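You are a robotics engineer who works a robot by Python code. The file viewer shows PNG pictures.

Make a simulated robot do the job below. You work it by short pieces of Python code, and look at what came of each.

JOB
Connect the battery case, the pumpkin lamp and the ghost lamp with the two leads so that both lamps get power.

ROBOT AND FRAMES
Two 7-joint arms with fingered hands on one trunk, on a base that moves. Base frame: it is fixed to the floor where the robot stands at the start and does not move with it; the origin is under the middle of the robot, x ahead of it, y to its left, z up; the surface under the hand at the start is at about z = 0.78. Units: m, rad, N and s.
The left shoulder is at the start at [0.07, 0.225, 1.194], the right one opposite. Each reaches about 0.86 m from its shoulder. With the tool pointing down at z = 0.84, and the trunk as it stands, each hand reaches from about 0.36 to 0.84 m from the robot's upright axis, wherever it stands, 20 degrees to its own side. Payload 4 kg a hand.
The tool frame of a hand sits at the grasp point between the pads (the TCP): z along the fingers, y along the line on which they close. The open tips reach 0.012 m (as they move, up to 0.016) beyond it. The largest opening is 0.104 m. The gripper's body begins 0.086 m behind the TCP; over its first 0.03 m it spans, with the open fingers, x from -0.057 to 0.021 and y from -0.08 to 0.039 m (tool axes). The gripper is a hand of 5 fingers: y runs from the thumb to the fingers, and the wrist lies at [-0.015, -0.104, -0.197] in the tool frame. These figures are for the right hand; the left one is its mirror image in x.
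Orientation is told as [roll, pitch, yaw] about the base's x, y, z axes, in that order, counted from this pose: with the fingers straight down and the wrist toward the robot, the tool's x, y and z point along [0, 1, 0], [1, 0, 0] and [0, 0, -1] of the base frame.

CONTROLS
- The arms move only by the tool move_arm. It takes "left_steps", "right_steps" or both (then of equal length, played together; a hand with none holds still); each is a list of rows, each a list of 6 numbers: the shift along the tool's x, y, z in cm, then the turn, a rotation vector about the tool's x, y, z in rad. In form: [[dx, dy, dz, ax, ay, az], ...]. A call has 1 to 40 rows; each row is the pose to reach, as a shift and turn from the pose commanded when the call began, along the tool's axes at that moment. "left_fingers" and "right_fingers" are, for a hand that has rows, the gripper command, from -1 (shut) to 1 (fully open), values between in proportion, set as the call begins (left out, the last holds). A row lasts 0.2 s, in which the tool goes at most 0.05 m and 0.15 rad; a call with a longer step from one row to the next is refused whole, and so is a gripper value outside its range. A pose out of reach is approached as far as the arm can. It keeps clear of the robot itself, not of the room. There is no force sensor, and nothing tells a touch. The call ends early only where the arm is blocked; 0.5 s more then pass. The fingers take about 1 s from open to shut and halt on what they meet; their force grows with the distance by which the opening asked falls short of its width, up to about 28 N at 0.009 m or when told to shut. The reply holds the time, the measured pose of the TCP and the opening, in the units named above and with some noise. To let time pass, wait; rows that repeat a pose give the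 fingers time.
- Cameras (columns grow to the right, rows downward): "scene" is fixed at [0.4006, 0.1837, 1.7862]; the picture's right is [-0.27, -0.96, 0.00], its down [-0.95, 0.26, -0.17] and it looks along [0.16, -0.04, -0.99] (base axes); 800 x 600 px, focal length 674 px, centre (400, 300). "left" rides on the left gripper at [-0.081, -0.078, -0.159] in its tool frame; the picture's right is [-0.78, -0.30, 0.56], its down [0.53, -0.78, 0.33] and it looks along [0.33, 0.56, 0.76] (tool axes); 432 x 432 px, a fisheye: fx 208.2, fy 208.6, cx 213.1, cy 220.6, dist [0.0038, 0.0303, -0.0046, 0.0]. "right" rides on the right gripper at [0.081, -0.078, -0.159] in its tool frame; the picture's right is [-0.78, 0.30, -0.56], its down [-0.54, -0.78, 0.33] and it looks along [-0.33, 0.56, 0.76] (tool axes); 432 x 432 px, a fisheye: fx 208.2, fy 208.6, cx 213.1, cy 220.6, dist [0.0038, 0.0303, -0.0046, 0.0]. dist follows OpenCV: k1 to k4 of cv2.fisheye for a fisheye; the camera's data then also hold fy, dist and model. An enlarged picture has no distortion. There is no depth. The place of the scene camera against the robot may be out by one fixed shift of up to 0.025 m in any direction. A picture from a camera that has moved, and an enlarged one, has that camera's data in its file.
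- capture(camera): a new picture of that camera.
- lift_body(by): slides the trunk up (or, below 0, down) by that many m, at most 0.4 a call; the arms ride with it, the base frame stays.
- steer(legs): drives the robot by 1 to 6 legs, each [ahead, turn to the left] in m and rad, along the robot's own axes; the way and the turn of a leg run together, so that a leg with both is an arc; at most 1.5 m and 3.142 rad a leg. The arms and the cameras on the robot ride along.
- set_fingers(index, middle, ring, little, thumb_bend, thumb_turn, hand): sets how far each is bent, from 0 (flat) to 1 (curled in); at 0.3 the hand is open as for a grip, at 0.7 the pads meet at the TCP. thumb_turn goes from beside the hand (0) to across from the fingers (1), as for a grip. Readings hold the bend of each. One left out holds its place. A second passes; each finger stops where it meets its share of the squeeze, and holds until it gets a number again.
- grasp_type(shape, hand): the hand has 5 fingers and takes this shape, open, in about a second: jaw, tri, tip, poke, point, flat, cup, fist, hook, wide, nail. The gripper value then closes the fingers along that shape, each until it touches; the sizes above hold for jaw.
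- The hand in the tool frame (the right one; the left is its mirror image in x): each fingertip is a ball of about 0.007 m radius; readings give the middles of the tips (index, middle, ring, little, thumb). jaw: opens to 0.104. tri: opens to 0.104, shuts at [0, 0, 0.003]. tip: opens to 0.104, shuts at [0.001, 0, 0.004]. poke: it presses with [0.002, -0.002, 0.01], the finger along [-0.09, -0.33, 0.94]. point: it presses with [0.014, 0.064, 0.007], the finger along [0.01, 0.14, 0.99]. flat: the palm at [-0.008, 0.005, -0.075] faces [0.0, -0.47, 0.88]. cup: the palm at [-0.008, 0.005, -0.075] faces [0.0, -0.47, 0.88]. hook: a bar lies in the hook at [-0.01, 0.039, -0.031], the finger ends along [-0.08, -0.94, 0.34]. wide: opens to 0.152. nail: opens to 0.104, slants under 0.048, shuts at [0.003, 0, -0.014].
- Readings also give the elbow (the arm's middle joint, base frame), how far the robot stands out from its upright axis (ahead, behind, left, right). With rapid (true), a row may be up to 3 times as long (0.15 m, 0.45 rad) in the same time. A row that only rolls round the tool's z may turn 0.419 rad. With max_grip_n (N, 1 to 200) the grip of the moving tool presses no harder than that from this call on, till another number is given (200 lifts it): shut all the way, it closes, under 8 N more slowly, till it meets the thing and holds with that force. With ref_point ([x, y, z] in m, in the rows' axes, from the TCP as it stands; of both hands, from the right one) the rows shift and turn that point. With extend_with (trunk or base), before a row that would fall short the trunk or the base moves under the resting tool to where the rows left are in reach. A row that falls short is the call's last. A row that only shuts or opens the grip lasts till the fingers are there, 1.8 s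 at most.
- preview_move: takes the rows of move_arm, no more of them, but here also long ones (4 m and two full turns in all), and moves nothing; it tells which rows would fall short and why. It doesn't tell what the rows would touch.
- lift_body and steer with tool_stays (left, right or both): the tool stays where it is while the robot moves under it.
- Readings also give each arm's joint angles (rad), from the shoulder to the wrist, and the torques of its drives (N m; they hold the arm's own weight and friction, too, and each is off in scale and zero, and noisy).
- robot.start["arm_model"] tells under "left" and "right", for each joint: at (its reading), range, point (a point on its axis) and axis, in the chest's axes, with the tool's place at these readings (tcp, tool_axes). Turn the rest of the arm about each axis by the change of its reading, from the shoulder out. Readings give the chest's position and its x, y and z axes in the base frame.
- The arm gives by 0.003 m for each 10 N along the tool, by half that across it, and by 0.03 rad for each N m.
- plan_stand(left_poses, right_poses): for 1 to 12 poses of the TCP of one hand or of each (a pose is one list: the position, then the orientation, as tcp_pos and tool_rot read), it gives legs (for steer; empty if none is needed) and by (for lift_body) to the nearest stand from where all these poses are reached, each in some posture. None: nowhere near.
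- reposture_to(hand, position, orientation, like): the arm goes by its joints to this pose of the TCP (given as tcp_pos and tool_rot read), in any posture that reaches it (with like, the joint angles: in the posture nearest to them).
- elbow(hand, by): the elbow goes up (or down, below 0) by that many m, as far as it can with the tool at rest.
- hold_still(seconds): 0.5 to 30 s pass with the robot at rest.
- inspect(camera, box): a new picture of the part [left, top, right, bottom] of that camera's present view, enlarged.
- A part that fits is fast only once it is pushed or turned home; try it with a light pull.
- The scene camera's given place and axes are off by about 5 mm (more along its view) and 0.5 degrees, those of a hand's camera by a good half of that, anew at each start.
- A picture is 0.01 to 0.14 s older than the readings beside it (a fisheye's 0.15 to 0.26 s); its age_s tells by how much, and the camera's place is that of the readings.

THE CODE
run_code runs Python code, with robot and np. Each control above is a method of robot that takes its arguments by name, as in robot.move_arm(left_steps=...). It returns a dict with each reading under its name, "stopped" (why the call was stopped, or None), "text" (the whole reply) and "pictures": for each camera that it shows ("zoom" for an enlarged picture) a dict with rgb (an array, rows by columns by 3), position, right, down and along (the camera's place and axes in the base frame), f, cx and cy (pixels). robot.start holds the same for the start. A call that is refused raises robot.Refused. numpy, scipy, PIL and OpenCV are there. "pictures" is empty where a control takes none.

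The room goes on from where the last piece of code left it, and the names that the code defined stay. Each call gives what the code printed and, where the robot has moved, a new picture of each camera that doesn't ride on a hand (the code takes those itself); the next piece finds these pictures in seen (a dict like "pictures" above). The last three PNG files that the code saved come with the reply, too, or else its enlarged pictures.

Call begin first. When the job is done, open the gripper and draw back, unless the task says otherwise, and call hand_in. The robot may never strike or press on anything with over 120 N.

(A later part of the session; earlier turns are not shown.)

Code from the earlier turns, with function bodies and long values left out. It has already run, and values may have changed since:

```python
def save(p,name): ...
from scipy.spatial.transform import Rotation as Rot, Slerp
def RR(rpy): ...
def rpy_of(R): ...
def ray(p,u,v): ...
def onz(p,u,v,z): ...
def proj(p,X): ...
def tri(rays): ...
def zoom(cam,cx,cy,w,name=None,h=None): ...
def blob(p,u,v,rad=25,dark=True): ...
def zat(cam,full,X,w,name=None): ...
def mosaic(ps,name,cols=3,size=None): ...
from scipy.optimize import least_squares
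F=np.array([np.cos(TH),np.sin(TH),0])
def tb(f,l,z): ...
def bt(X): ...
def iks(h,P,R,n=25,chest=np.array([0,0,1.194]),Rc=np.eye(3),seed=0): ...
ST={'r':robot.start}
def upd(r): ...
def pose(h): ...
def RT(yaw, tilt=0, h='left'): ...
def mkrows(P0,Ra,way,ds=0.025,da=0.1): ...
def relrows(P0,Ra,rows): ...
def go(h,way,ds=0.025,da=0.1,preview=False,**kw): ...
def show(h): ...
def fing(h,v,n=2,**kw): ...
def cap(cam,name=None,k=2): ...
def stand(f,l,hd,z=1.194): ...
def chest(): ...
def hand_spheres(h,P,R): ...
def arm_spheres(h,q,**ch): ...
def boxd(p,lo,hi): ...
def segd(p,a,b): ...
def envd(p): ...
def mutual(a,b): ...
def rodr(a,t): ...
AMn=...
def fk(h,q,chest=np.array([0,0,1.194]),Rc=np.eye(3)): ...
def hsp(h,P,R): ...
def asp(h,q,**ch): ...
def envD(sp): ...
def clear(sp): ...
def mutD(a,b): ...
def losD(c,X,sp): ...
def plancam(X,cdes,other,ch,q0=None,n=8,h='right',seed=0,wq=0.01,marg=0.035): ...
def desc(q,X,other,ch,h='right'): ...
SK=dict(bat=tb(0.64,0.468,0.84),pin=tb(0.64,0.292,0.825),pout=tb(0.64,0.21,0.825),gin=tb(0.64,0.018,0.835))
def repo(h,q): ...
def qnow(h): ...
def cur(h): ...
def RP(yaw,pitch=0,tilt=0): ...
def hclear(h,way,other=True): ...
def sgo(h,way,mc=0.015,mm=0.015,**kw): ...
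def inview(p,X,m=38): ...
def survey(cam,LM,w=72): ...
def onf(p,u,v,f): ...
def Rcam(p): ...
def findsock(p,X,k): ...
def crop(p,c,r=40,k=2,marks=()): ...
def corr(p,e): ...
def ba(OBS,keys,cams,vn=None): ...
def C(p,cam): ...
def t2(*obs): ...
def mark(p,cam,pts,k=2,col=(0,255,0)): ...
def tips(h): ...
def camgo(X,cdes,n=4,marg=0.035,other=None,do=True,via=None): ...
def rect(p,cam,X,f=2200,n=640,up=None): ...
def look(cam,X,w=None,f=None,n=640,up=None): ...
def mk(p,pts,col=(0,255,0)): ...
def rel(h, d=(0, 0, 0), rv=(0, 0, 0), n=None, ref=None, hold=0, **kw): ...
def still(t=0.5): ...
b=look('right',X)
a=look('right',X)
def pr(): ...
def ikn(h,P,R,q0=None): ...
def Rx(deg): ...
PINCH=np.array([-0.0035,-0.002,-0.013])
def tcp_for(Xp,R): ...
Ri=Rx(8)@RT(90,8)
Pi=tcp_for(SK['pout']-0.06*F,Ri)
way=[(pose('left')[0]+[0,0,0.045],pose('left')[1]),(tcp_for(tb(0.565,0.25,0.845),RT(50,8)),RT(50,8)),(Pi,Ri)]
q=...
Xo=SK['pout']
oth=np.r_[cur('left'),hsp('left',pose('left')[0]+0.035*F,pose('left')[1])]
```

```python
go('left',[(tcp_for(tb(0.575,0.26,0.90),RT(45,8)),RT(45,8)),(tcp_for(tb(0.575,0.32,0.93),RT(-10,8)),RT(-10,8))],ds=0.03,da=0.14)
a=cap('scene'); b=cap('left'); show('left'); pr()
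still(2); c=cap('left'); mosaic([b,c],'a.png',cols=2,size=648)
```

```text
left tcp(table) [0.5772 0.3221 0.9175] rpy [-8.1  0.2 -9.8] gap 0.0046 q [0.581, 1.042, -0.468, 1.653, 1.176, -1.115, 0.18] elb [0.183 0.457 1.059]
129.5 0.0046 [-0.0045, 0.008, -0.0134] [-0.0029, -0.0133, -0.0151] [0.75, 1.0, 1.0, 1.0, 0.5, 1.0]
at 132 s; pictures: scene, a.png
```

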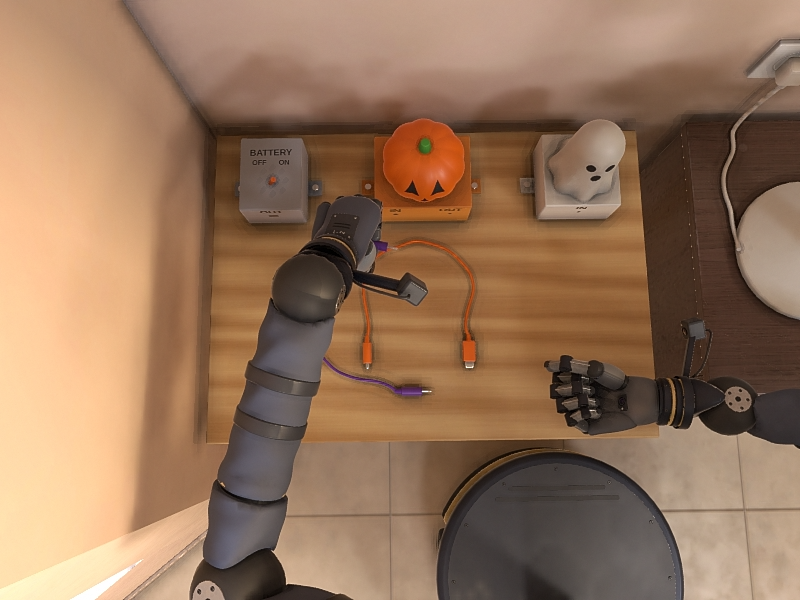

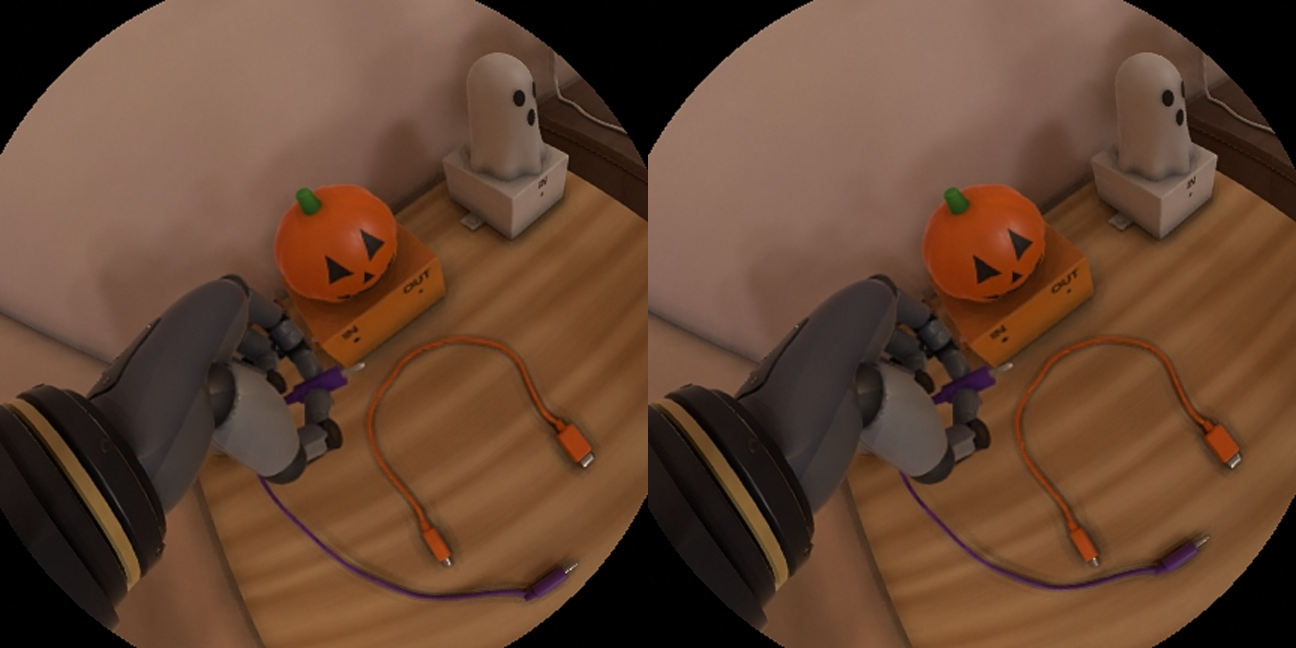

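```python
go('left',[(tcp_for(tb(0.47,0.34,0.96),RT(0,8)),RT(0,8))],ds=0.015)
r=upd(robot.lift_body(by=0.17)); show('left'); show('right'); print(r['trunk travel left (down, up)'],r['chest position']); pr()
a=cap('right'); b=cap('left'); mosaic([a['rgb'][::-1,::-1],b],'a.png',cols=2,size=648)
```

```text
left tcp(table) [0.4728 0.3414 1.1142] rpy [-8.3  0.  -0.4] gap 0.0046 q [0.106, 1.648, -0.333, 2.059, 1.269, -0.71, 0.661] elb [0.091 0.505 1.381]
right tcp(table) [0.4016 0.1036 1.1112] rpy [-154.2   55.7  105.8] gap 0.096 q [0.792, 0.496, -1.522, 1.847, -0.506, 0.11, -1.576] elb [ 0.29  -0.415  1.152]
[-0.858, 0.082] [-0.0061, -0.0508, 1.3618]
139.6 0.0046 [-0.0045, 0.008, -0.0134] [-0.0029, -0.0133, -0.0151] [0.75, 1.0, 1.0, 1.0, 0.5, 1.0]
at 140 s; pictures: scene, a.png
```

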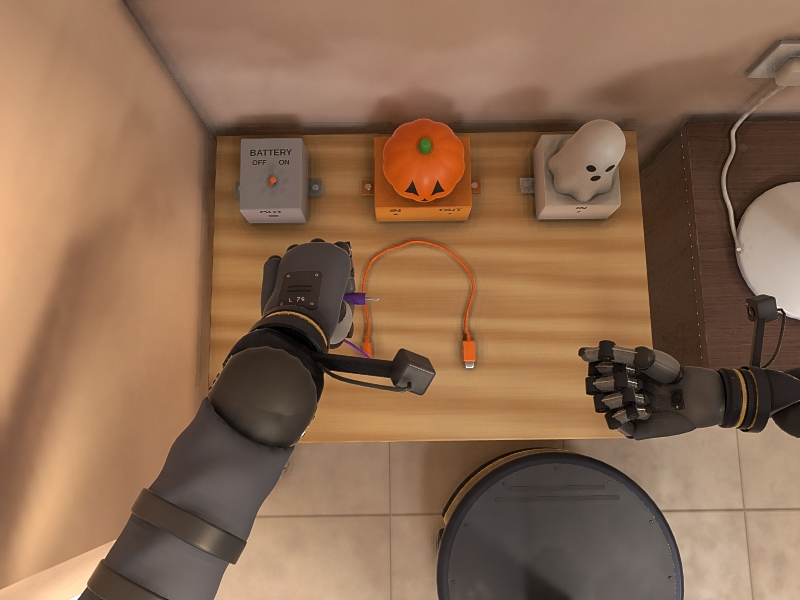

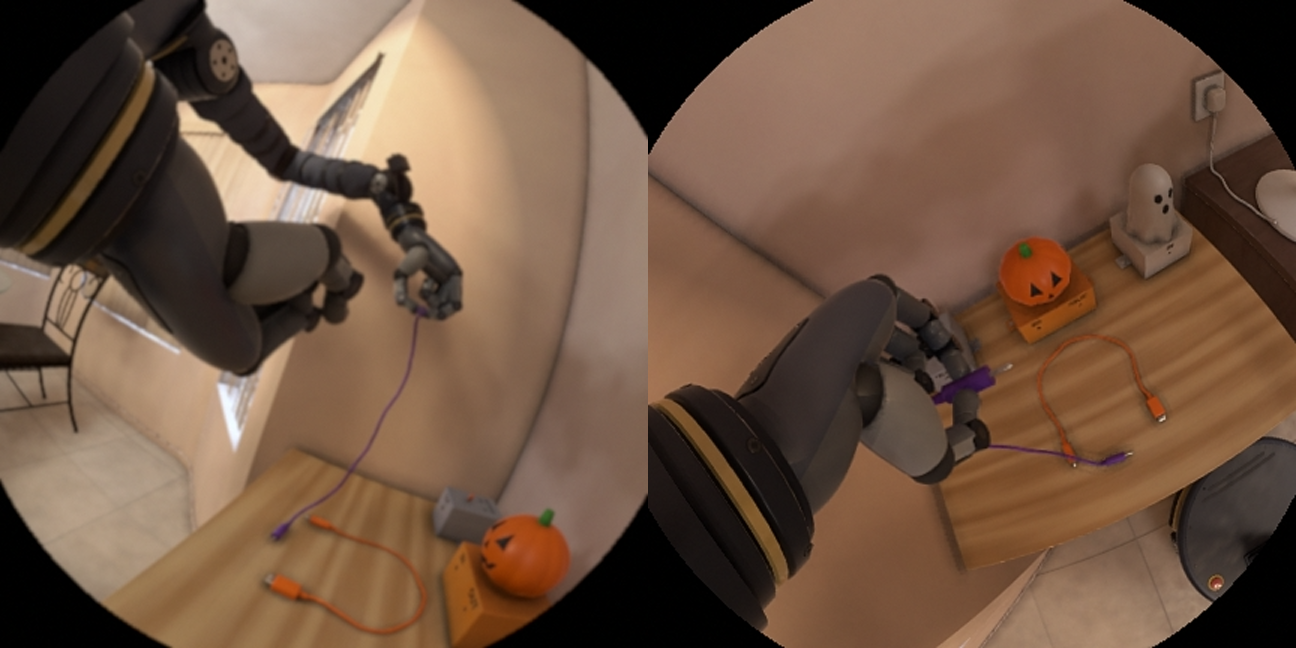

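```python
P,R=pose('right'); R2=Rot.from_euler('z',-25,degrees=True).as_matrix()@R
way=[(tb(0.36,-0.04,1.08),R2)]; print(hclear('right',way)); sgo('right',way); show('right'); print(clear(cur('right')))
sgo('left',[(tcp_for(tb(0.44,0.26,1.17),RT(5,8)),RT(5,8))],ds=0.008)
r=upd(robot.lift_body(by=0.06)); 
sgo('left',[(tcp_for(tb(0.44,0.25,1.27),RT(10,8)),RT(10,8))],ds=0.008); still(1); show('left'); pr()
a=cap('right'); b=cap('left'); mosaic([a['rgb'][::-1,::-1],b],'a.png',cols=2,size=648)
```

```text
((0.062, 'motor', 0), np.float64(0.235))
right tcp(table) [ 0.3602 -0.0395  1.0793] rpy [-154.3   56.    81.2] gap 0.096 q [0.005, 0.773, -0.998, 2.171, -0.775, -0.051, -1.723] elb [ 0.088 -0.495  1.114]
(0.071, 'guard', 0)
left tcp(table) [0.4408 0.253  1.2578] rpy [-8.  -0.1 10.3] gap 0.0051 q [0.466, 1.319, -0.255, 2.381, 1.072, -1.449, 1.073] elb [0.13  0.492 1.352]
151.7 0.0051 [-0.0045, 0.008, -0.0134] [-0.0029, -0.0133, -0.0151] [0.75, 1.0, 1.0, 1.0, 0.5, 1.0]
at 152 s; pictures: scene, a.png
```

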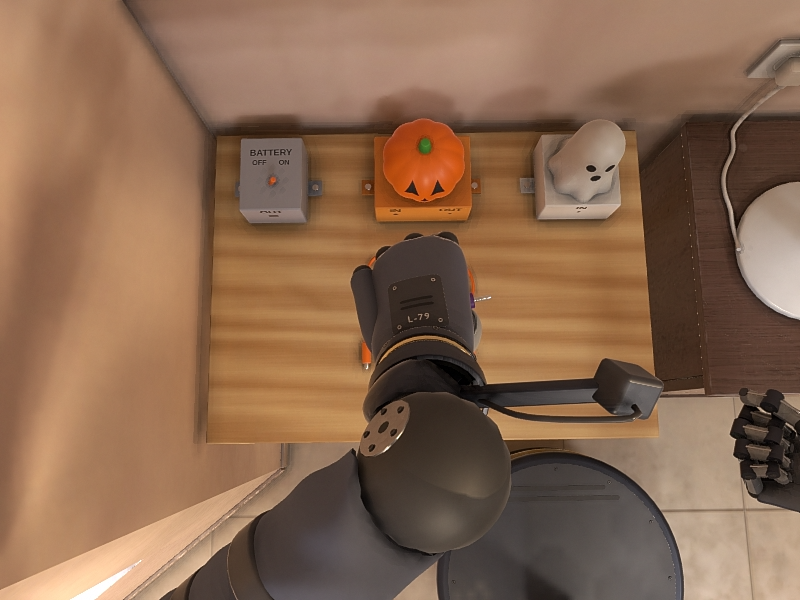

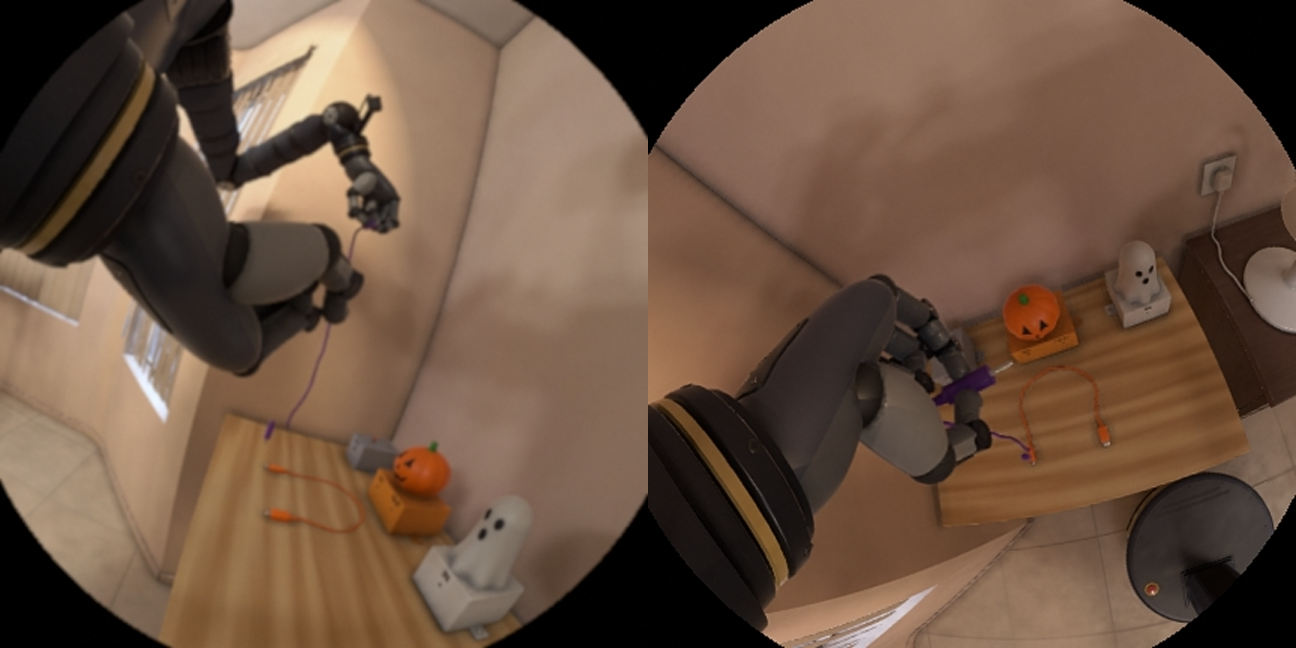

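```python
def purple_tip(full,cam,X0):
    p=look(cam,X0,w=100,f=900); return p
X,e=tri([ray(C(a,'right'),431-270/1.5,431-431/1.5),ray(C(b,'left'),(1026-648)/1.5,456/1.5)]); print(bt(X),e)
way=[(tcp_for(tb(0.45,0.12,1.27),RT(5,8)),RT(5,8))]; print(hclear('left',way))
P,R=pose('right'); 
sgo('left',way,ds=0.008); still(1.5); show('left'); pr(); print(mutD(cur('left'),cur('right')).min())
a=cap('right'); b=cap('left'); mosaic([a['rgb'][::-1,::-1],b],'a.png',cols=2,size=648)
```

```text
[0.4246 0.3298 0.8665] [0.011116646557083498, 0.011116646557083366]
((0.264, 'lwall', 2), np.float64(0.204))
left tcp(table) [0.4524 0.1209 1.2543] rpy [-8.  -0.3  4.8] gap 0.0053 q [0.892, 0.826, -0.696, 2.398, 0.845, -1.815, 1.222] elb [0.264 0.411 1.289]
160.2 0.0053 [-0.0043, 0.0081, -0.0134] [-0.0017, -0.013, -0.0141] [0.75, 1.0, 1.0, 1.0, 0.5, 1.0]
0.20272853184567977
at 160 s; pictures: scene, a.png
```

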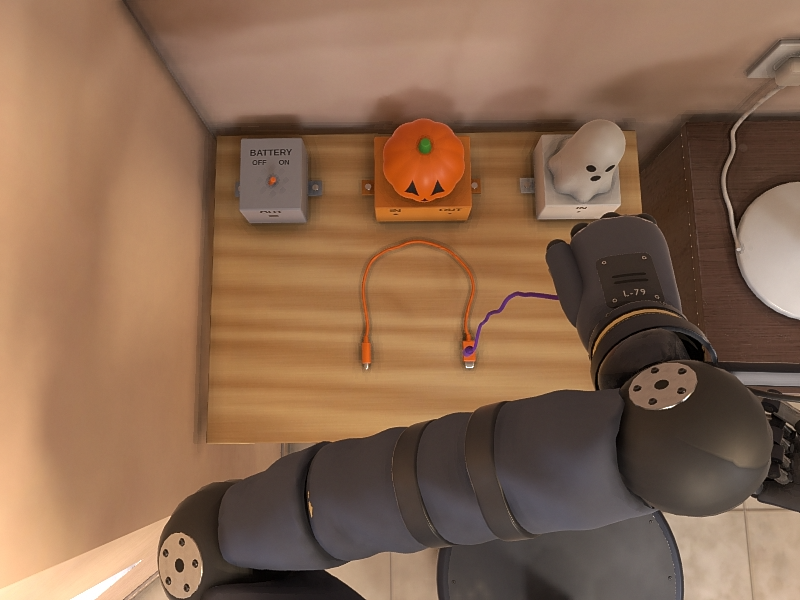

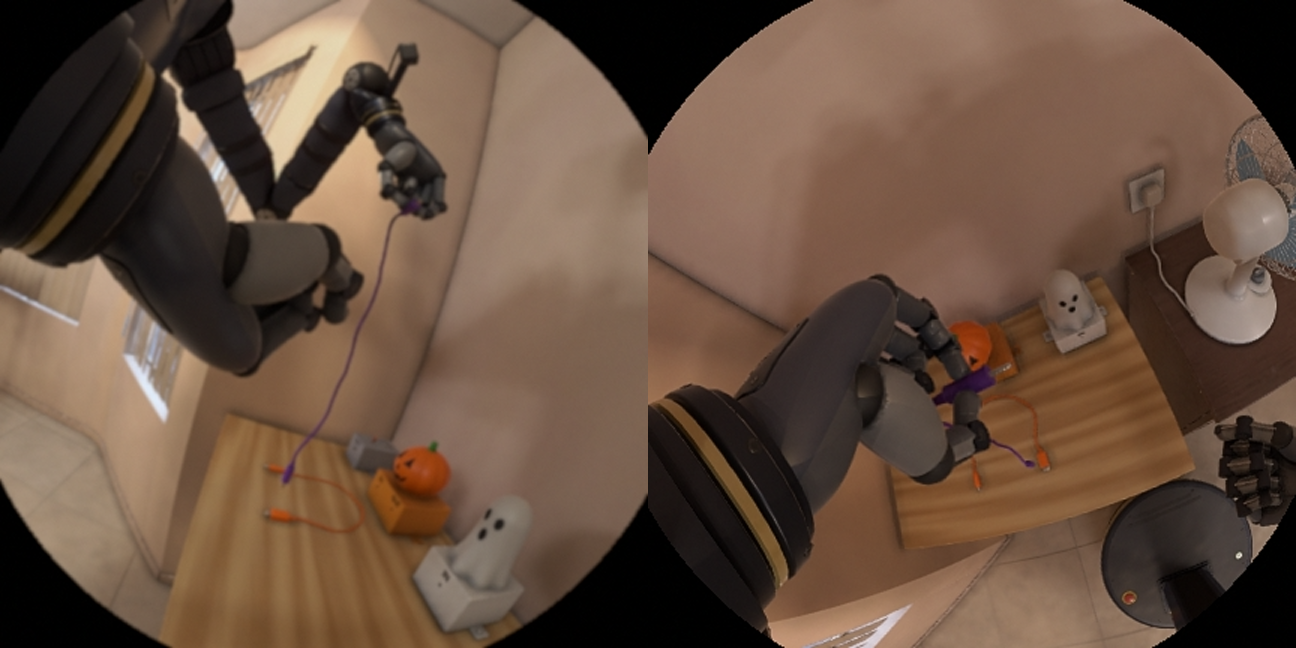

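```python
Xv=tb(0.47,0.02,0.82)
oth=np.r_[hsp('left',tb(0.43,-0.135,1.2),RT(-10,8)),hsp('left',tb(0.43,-0.06,1.15),RT(-10,8)),hsp('left',tb(0.43,0,1.08),RT(0,8)),cur('left')]
P,R=camgo(Xv,tb(0.20,-0.33,1.17),other=oth,marg=0.06,do=False)
sgo('right',[(P,R)]); show('right')
way=[(tcp_for(tb(0.42,-0.13,1.25),RT(-10,8)),RT(-10,8)),(tcp_for(tb(0.42,-0.13,1.21),RT(-10,8)),RT(-10,8))]; print(hclear('left',way)); print(go('left',way,preview=True)['text'])
```

```text
0.0029   q [-0.19  1.13 -1.2   2.22 -1.96 -0.74 -1.54] cam [ 0.2   -0.33   1.169] tcp [ 0.27 -0.15  1.14] wr [ 0.12 -0.31  1.11] elb [ 0.05 -0.57  1.27] v [ 0.39 -0.21  0.9 ] (0.151, 'guard', 5) mut 0.13 los 0.173
((0.074, 'guard', 0), np.float64(0.214))
right tcp(table) [ 0.2751 -0.1525  1.1423] rpy [126.   39.1   1.6] gap 0.096 q [-0.932, 0.267, -0.031, 2.224, -0.998, 0.597, -2.768] elb [-0.168 -0.361  1.218]
((0.114, 'motor', 6), np.float64(0.122))
every row is in reach
left fingertips at the last pose, as now bent (base frame): [[0.384, -0.238, 1.211], [0.382, -0.216, 1.255], [0.387, -0.2, 1.26], [0.391, -0.188, 1.263], [0.365, -0.227, 1.213]]
at 164 s; pictures: scene
```

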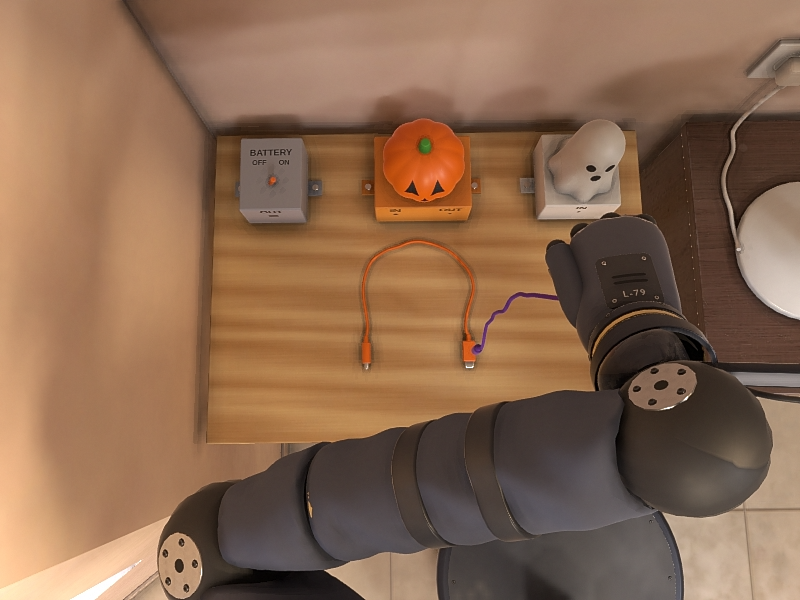

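```python
sgo('left',[(tcp_for(tb(0.42,-0.115,1.25),RT(-10,8)),RT(-10,8))],ds=0.007); still(3); show('left'); pr()
a=look('right',tb(0.42,-0.04,0.85),w=140,f=900)
sgo('left',[(tcp_for(tb(0.42,-0.11,1.205),RT(-10,8)),RT(-10,8))],ds=0.005); still(0.5)
b=look('right',tb(0.42,-0.04,0.85),w=140,f=900)
mosaic([a,b],'a.png',cols=2)
```

```text
left tcp(table) [ 0.4252 -0.1153  1.2372] rpy [-8.1  0.2 -9.4] gap 0.0059 q [1.286, 0.236, -1.292, 2.14, 0.773, -1.778, 1.543] elb [0.388 0.233 1.335]
174.7 0.0059 [-0.0035, 0.0091, -0.0132] [-0.0032, -0.0128, -0.0153] [0.75, 1.0, 1.0, 1.0, 0.5, 1.0]
at 178 s; pictures: scene, a.png
```

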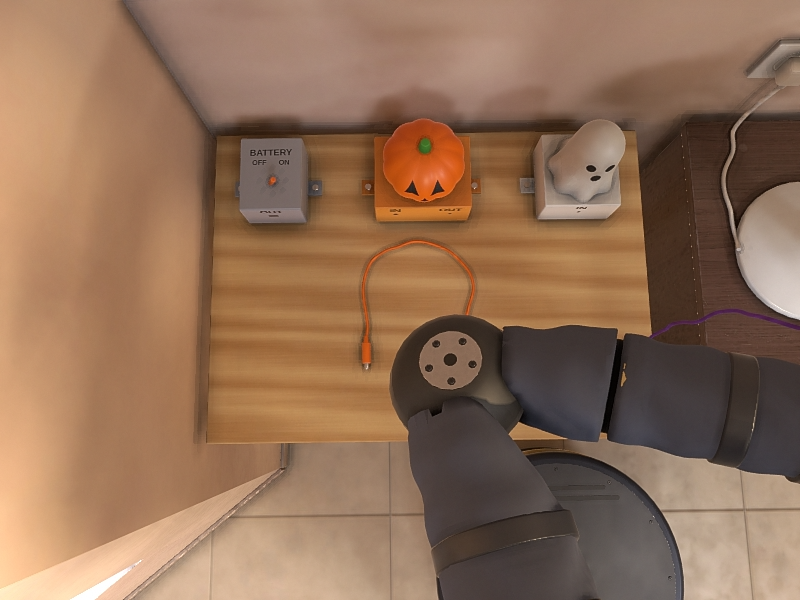

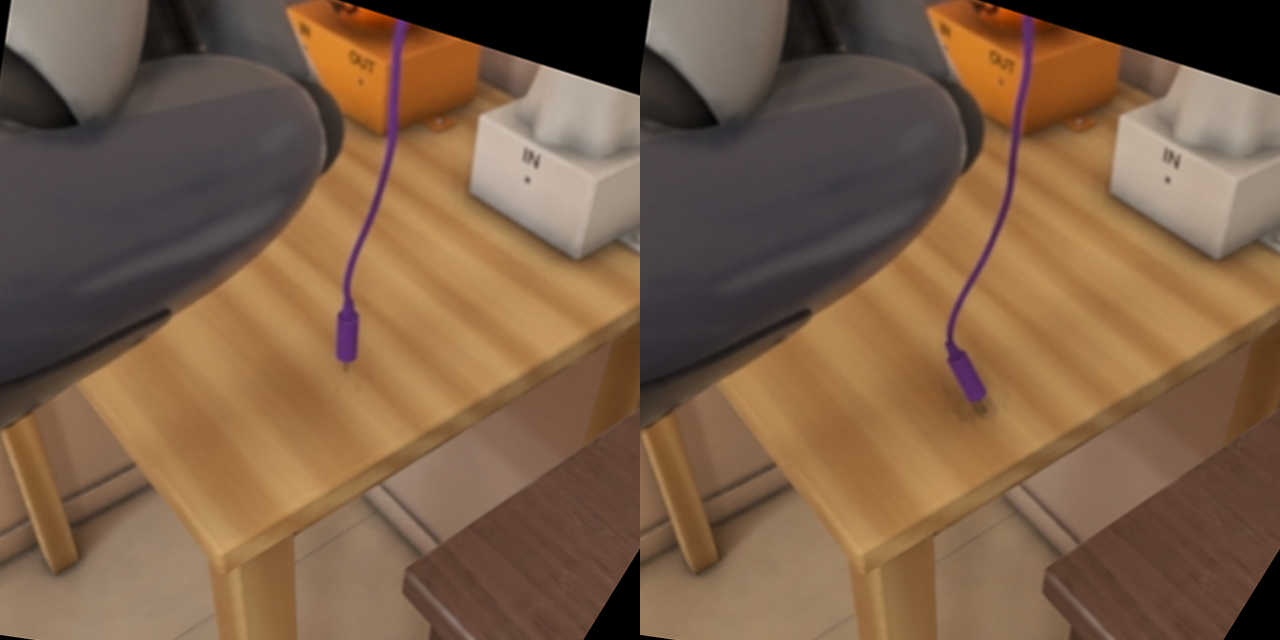

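```python
print(bt(onz(b,341,410,0.78)))
sgo('left',[(tcp_for(tb(0.425,-0.06,1.165),RT(-5,8)),RT(-5,8)),(tcp_for(tb(0.43,-0.01,1.11),RT(0,8)),RT(0,8))],ds=0.008); still(0.5)
a=look('right',tb(0.45,0.0,0.83),w=160,f=800); show('left')
upd(robot.lift_body(by=-0.04))
sgo('left',[(tcp_for(tb(0.46,0.02,1.03),RT(0,8)),RT(0,8))],ds=0.008); still(0.5); show('left')
b=look('right',tb(0.45,0.0,0.83),w=160,f=800); c=cap('left')
mosaic([a,b,c],'a.png',cols=3,size=640)
```

```text
[ 0.4294 -0.0481  0.78  ]
left tcp(table) [ 0.4301 -0.0077  1.098 ] rpy [-8.   0.3  0.1] gap 0.0059 q [1.016, 0.597, -1.494, 2.234, 0.419, -1.543, 1.621] elb [0.316 0.344 1.276]
left tcp(table) [0.4636 0.022  1.0157] rpy [-8.1 -0.1  0.1] gap 0.0059 q [0.967, 0.684, -1.513, 2.117, 0.363, -1.342, 1.562] elb [0.3   0.368 1.232]
at 186 s; pictures: scene, a.png
```

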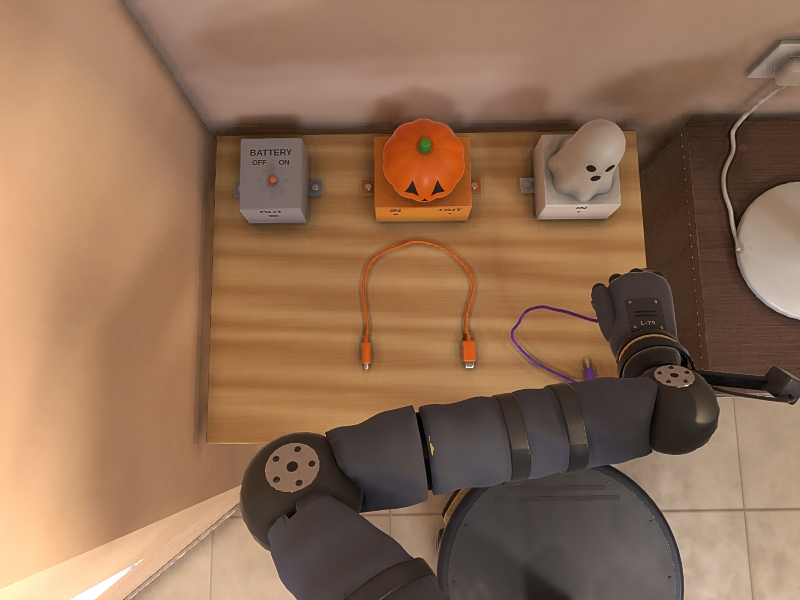

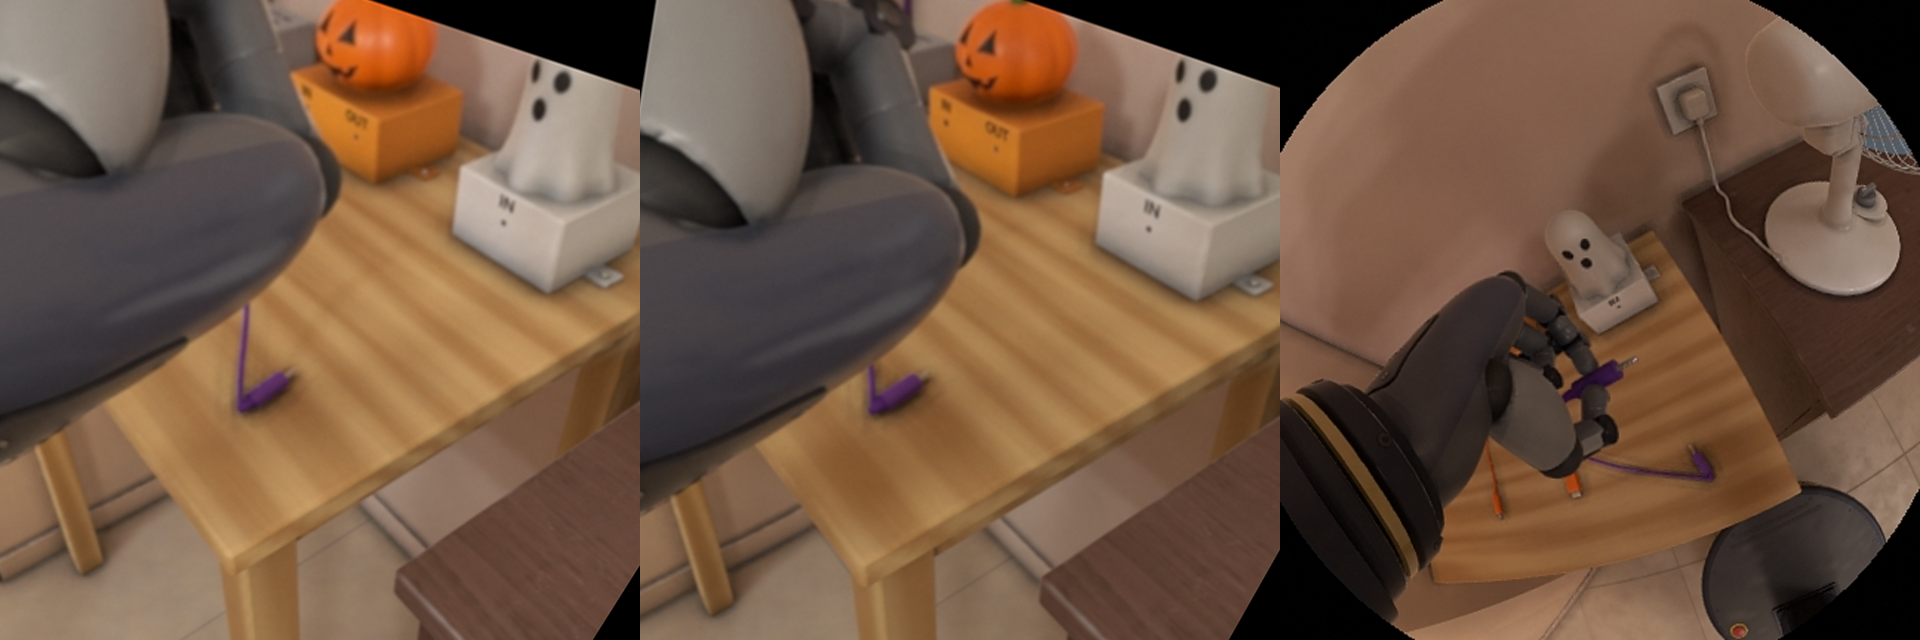

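```python
s=cur('right').copy(); s[:,2]-=0.17; print(clear(s),ST['r']['chest position'])
sgo('left',[(tcp_for(tb(0.52,0.0,1.03),RT(0,8)),RT(0,8))],ds=0.008)
upd(robot.lift_body(by=-0.08))
sgo('left',[(tcp_for(tb(0.565,-0.035,0.95),RT(0,8)),RT(0,8))],ds=0.008)
upd(robot.lift_body(by=-0.08)); still(); show('left'); show('right'); pr()
b=look('right',tb(0.47,0.02,0.8),w=160,f=800); c=cap('left')
mosaic([b,c],'a.png',cols=2,size=640)
```

```text
(0.067, 'cab', 5) [-0.0069, -0.0496, 1.3831]
left tcp(table) [ 0.5676 -0.0356  0.8573] rpy [-8.  -0.1 -0. ] gap 0.0059 q [1.075, 0.429, -1.48, 1.682, 0.503, -1.211, 1.426] elb [0.344 0.295 1.078]
right tcp(table) [ 0.2749 -0.1519  0.9419] rpy [126.2  39.1   1.9] gap 0.096 q [-0.932, 0.267, -0.033, 2.222, -0.997, 0.599, -2.77] elb [-0.168 -0.363  1.018]
194.3 0.0059 [-0.0035, 0.0091, -0.0132] [-0.0032, -0.0128, -0.0153] [0.75, 1.0, 1.0, 1.0, 0.5, 1.0]
at 194 s; pictures: scene, a.png
```

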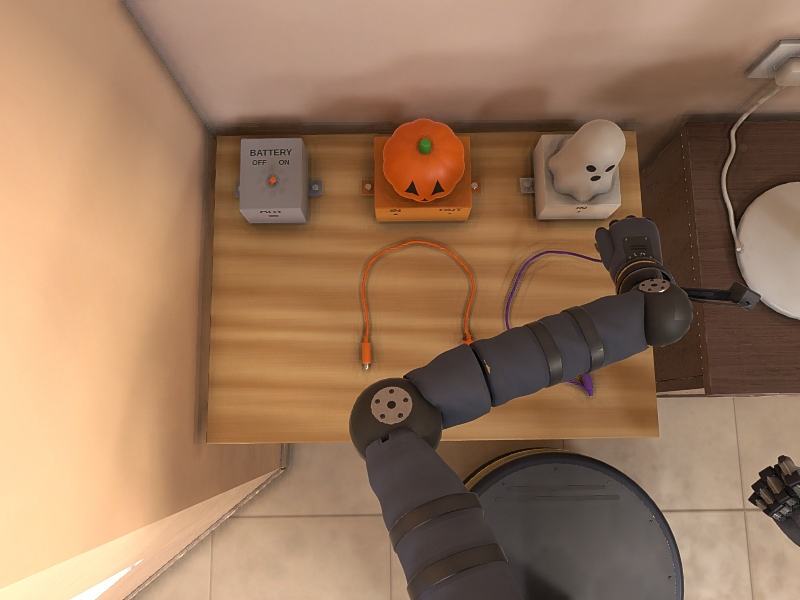

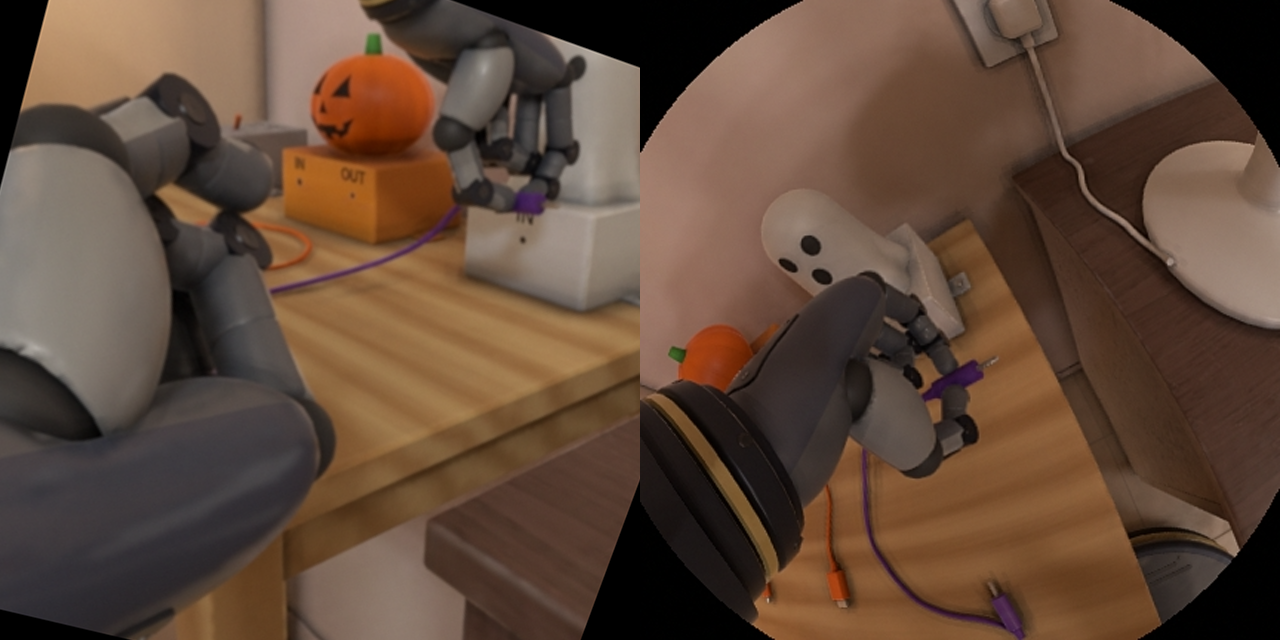

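```python
Rg=RT(0,8); Pd=tcp_for(tb(0.578,-0.052,0.80),Rg); Pd[2]=0.785
sgo('left',[(Pd+[0,0,0.03],Rg),(Pd,Rg)],ds=0.008,mc=-0.02); still(); show('left')
rel('left',(0,0,0.7735-pose('left')[0][2]),n=4); still(); show('left')
a=look('left',tb(0.578,-0.06,0.787))
fing('left',-0.5,n=4); still(1)
b=look('left',tb(0.578,-0.06,0.787))
rel('left',(0,0,0.05),n=5); still(2)
c=look('left',tb(0.578,-0.06,0.787))
mosaic([a,b,c],'a.png',cols=3,size=500)
sgo('left',[(tb(0.53,0.0,0.90),Rg),(tb(0.45,0.30,0.93),RT(-60,8))]); still(1); show('left')
```

```text
left tcp(table) [ 0.5768 -0.0494  0.7836] rpy [-8.  -0.1 -0. ] gap 0.0059 q [0.988, 0.337, -1.531, 1.47, 0.405, -1.063, 1.449] elb [0.342 0.264 1.052]
left tcp(table) [ 0.5783 -0.0483  0.7741] rpy [-8.  -0.1 -0. ] gap 0.0058 q [0.974, 0.326, -1.532, 1.442, 0.391, -1.044, 1.449] elb [0.335 0.264 1.045]
left tcp(table) [0.4507 0.3005 0.9296] rpy [ -8.1  -0.1 -60.1] gap 0.0261 q [1.131, 1.395, -1.377, 1.738, 2.063, -0.984, -0.904] elb [0.143 0.496 1.195]
at 210 s; pictures: scene, a.png
```

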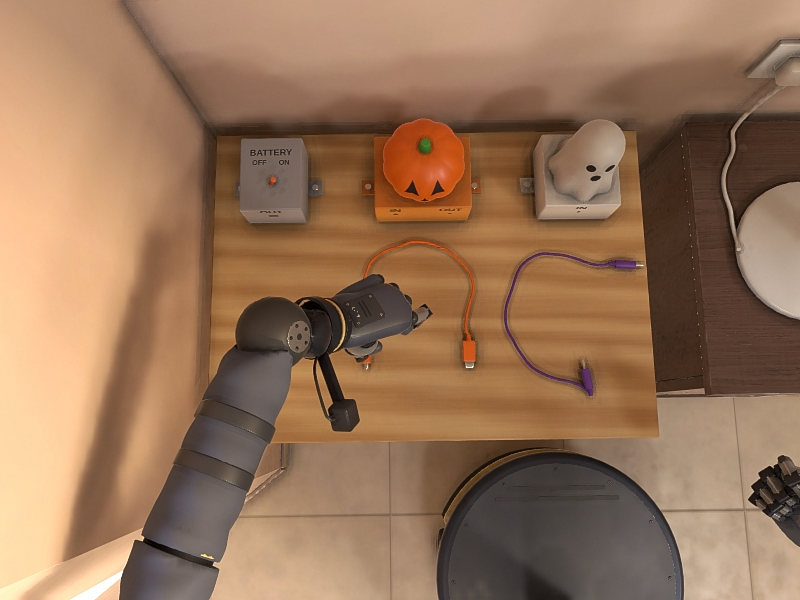

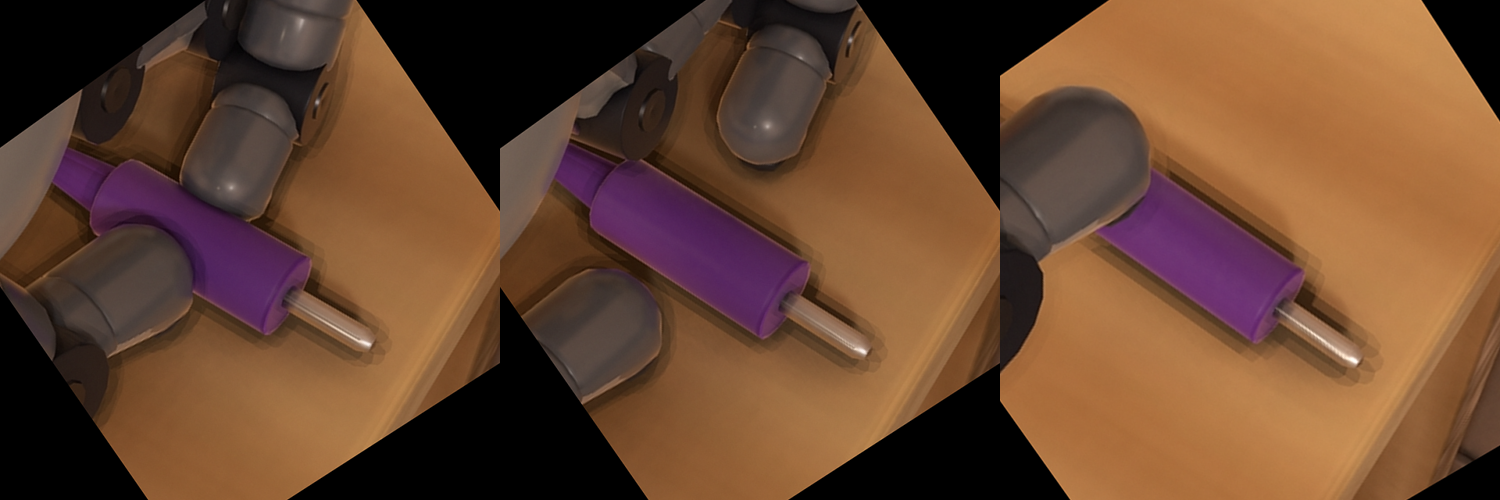

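```python
su=look('scene',tb(0.447,0.187,0.788)); sp2=look('scene',tb(0.40,0.02,0.788))
lu=look('left',tb(0.447,0.187,0.788))
mosaic([mk(su,[tb(0.447,0.187,0.788)]),mk(lu,[tb(0.447,0.187,0.788)]),sp2],'a.png',cols=3)
```

```text
at 210 s; pictures: a.png
```

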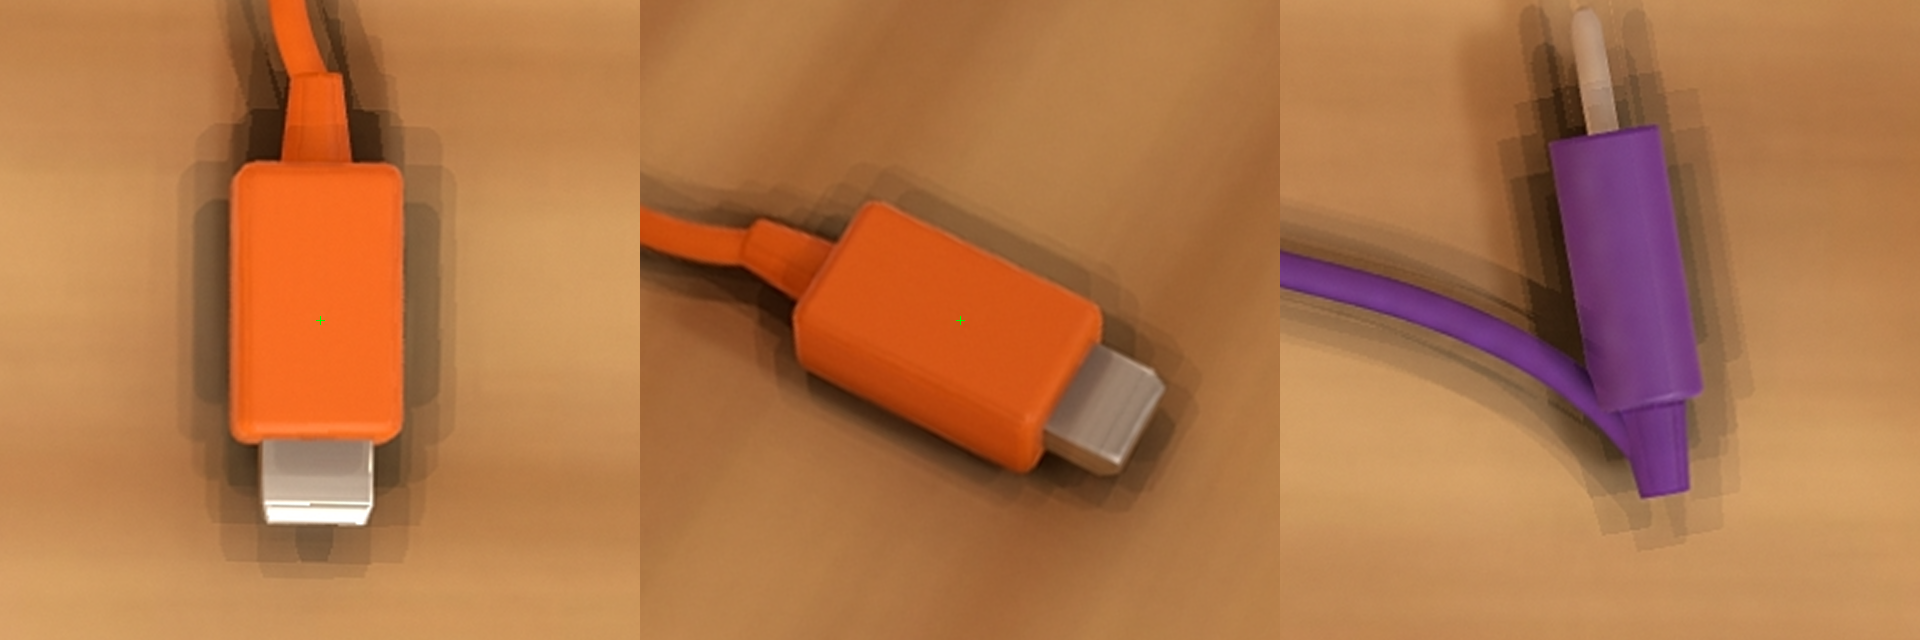

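```python
print([bt(onz(su,*uv,0.788)) for uv in [(317,163),(317,440),(317,524),(231,300),(403,300)]])
Rg=RT(-90,8); Xg=tb(0.4535,0.1875,0.786); Pg=tcp_for(Xg,Rg); print(bt(Pg))
sgo('left',[(Pg+[0,0,0.08],Rg),(Pg+[0,0,0.03],Rg)],mc=-0.01,left_fingers=-0.42); still(); show('left'); pr()
oth=np.r_[cur('left'),hsp('left',Pg,Rg)]
P,R=camgo(Xg,Xg+tb(-0.19,-0.16,0.07),other=oth,marg=0.04,do=False,n=8)
print(go('right',[(P,R)],preview=True)['text'])
```

```text
[array([0.464 , 0.1873, 0.788 ]), array([0.434 , 0.1873, 0.788 ]), array([0.425 , 0.1873, 0.788 ]), array([0.4491, 0.1966, 0.788 ]), array([0.4493, 0.178 , 0.788 ])]
[0.4552 0.1855 0.7726]
left tcp(table) [0.4541 0.1879 0.8033] rpy [ -8.3   0.  -89.8] gap 0.0301 q [1.04, 0.969, -1.513, 1.517, 2.002, -1.016, -1.267] elb [0.251 0.435 1.117]
212.8 0.0301 [-0.0026, 0.0221, -0.0132] [-0.0017, -0.0234, -0.0153] [0.7, 0.93, 0.95, 0.96, 0.5, 1.0]
0.0061   q [-0.09 -0.02 -0.95  1.87 -0.   -0.32 -1.64] cam [0.264 0.026 0.855] tcp [0.4  0.15 0.93] wr [ 0.24 -0.01  0.95] elb [ 0.06 -0.25  0.89] v [-0.56 -0.11  0.82] (0.054, 'table', 0) mut 0.055 los 0.005
((0.053, 'table', 0), np.float64(0.059))
every row is in reach
right fingertips at the last pose, as now bent (base frame): [[0.364, 0.037, 0.924], [0.365, 0.035, 0.939], [0.36, 0.033, 0.956], [0.357, 0.032, 0.968], [0.401, 0.062, 0.908]]
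at 213 s; pictures: scene
```

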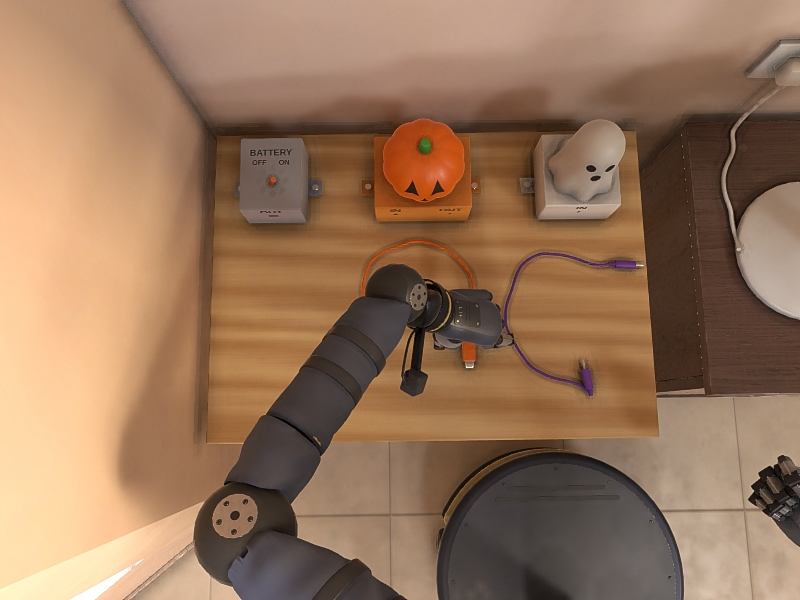

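```python
sgo('right',[(P,R)]); show('right'); print(clear(cur('right')),mutD(cur('right'),cur('left')).min())
d=bt(Pg-pose('left')[0]); rel('left',(d[0],d[1]*0.5,d[2]+0.006),n=5); still(); show('left')
a=look('right',Xg); b=look('left',Xg)
mosaic([a,mk(b,[tips('left')[0],tips('left')[4]])],'a.png',cols=2)
```

```text
right tcp(table) [0.3973 0.15   0.9276] rpy [-87.    1.1 107.3] gap 0.096 q [-0.052, 0.005, -0.977, 1.871, -0.101, -0.319, -1.496] elb [ 0.068 -0.261  0.892]
(0.053, 'table', 0) 0.060275049529990105
left tcp(table) [0.455  0.1846 0.7787] rpy [ -8.3   0.  -89.8] gap 0.0301 q [0.997, 0.927, -1.511, 1.456, 1.998, -0.993, -1.307] elb [0.254 0.426 1.108]
at 220 s; pictures: scene, a.png
```

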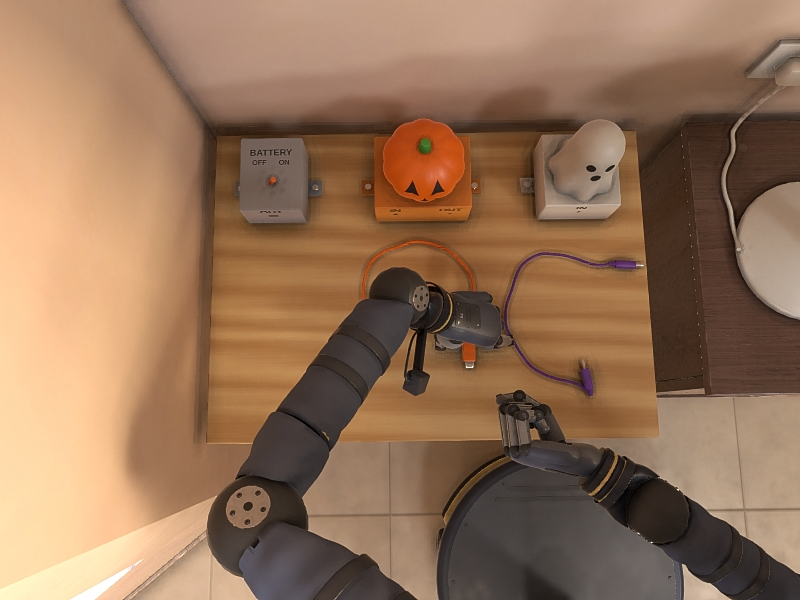

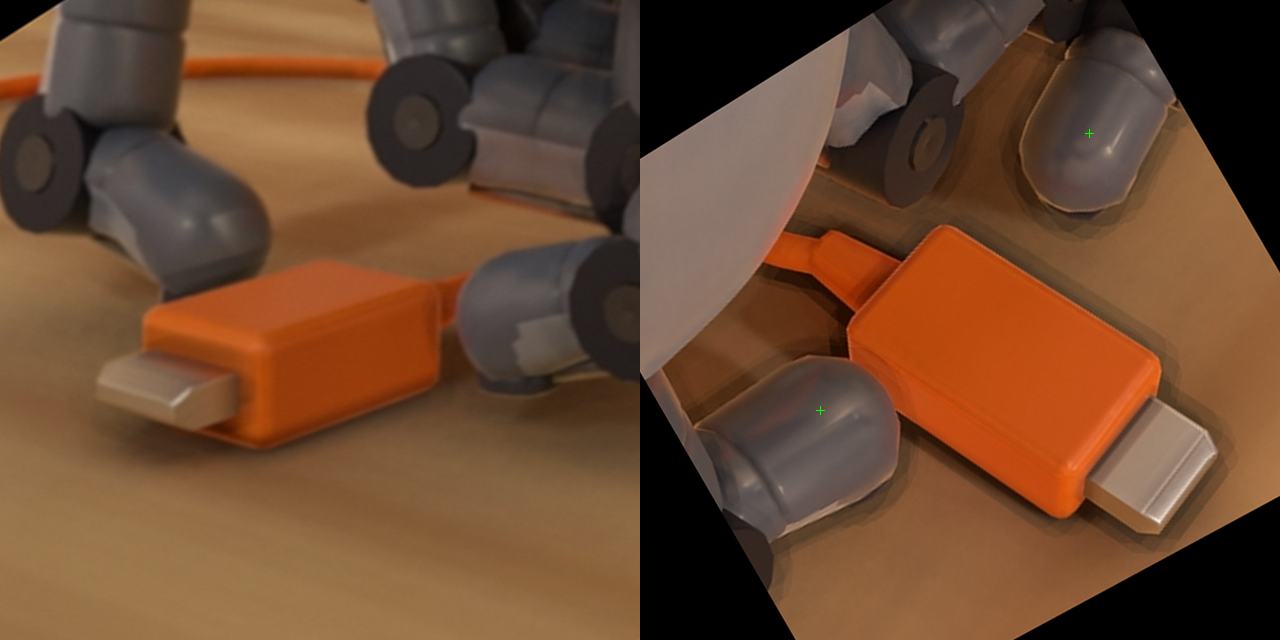

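```python
rel('left',(0,0.0015,-0.0062),n=3); still(); show('left'); print(ST['r']['left_joint torques'])
a=look('right',Xg,n=480); l=[look('left',Xg,n=480)]
fing('left',-1,n=1,max_grip_n=5); still(1); pr()
b=look('right',Xg,n=480); l+=[look('left',Xg,n=480)]
fing('left',-1,n=2,max_grip_n=12); pr()
rel('left',(0,0,0.016),n=2); still(1.0); show('left'); pr()
X2=Xg+[0,0,0.014]
mosaic([a,b,look('right',X2,n=480)]+l+[look('left',X2,n=480)],'a.png',cols=3)
```

```text
left tcp(table) [0.4554 0.1849 0.7736] rpy [ -8.2   0.  -89.8] gap 0.0301 q [0.986, 0.92, -1.508, 1.436, 2.0, -0.991, -1.323] elb [0.255 0.426 1.106]
[13.15, 2.73, 5.09, 1.34, 0.48, 0.07, 0.06]
223.5 0.0127 [-0.004, 0.0132, -0.0133] [-0.0033, -0.0162, -0.0156] [0.73, 1.0, 1.0, 1.0, 0.5, 1.0]
224.3 0.0116 [-0.0039, 0.0125, -0.0128] [-0.0033, -0.0162, -0.0156] [0.73, 1.0, 1.0, 1.0, 0.5, 1.0]
left tcp(table) [0.4561 0.1858 0.7893] rpy [ -8.3   0.  -89.9] gap 0.0112 q [1.007, 0.942, -1.499, 1.478, 1.993, -1.007, -1.288] elb [0.251 0.431 1.111]
226.1 0.0112 [-0.0039, 0.0125, -0.0128] [-0.0033, -0.0162, -0.0156] [0.73, 1.0, 1.0, 1.0, 0.5, 1.0]
at 226 s; pictures: scene, a.png
```

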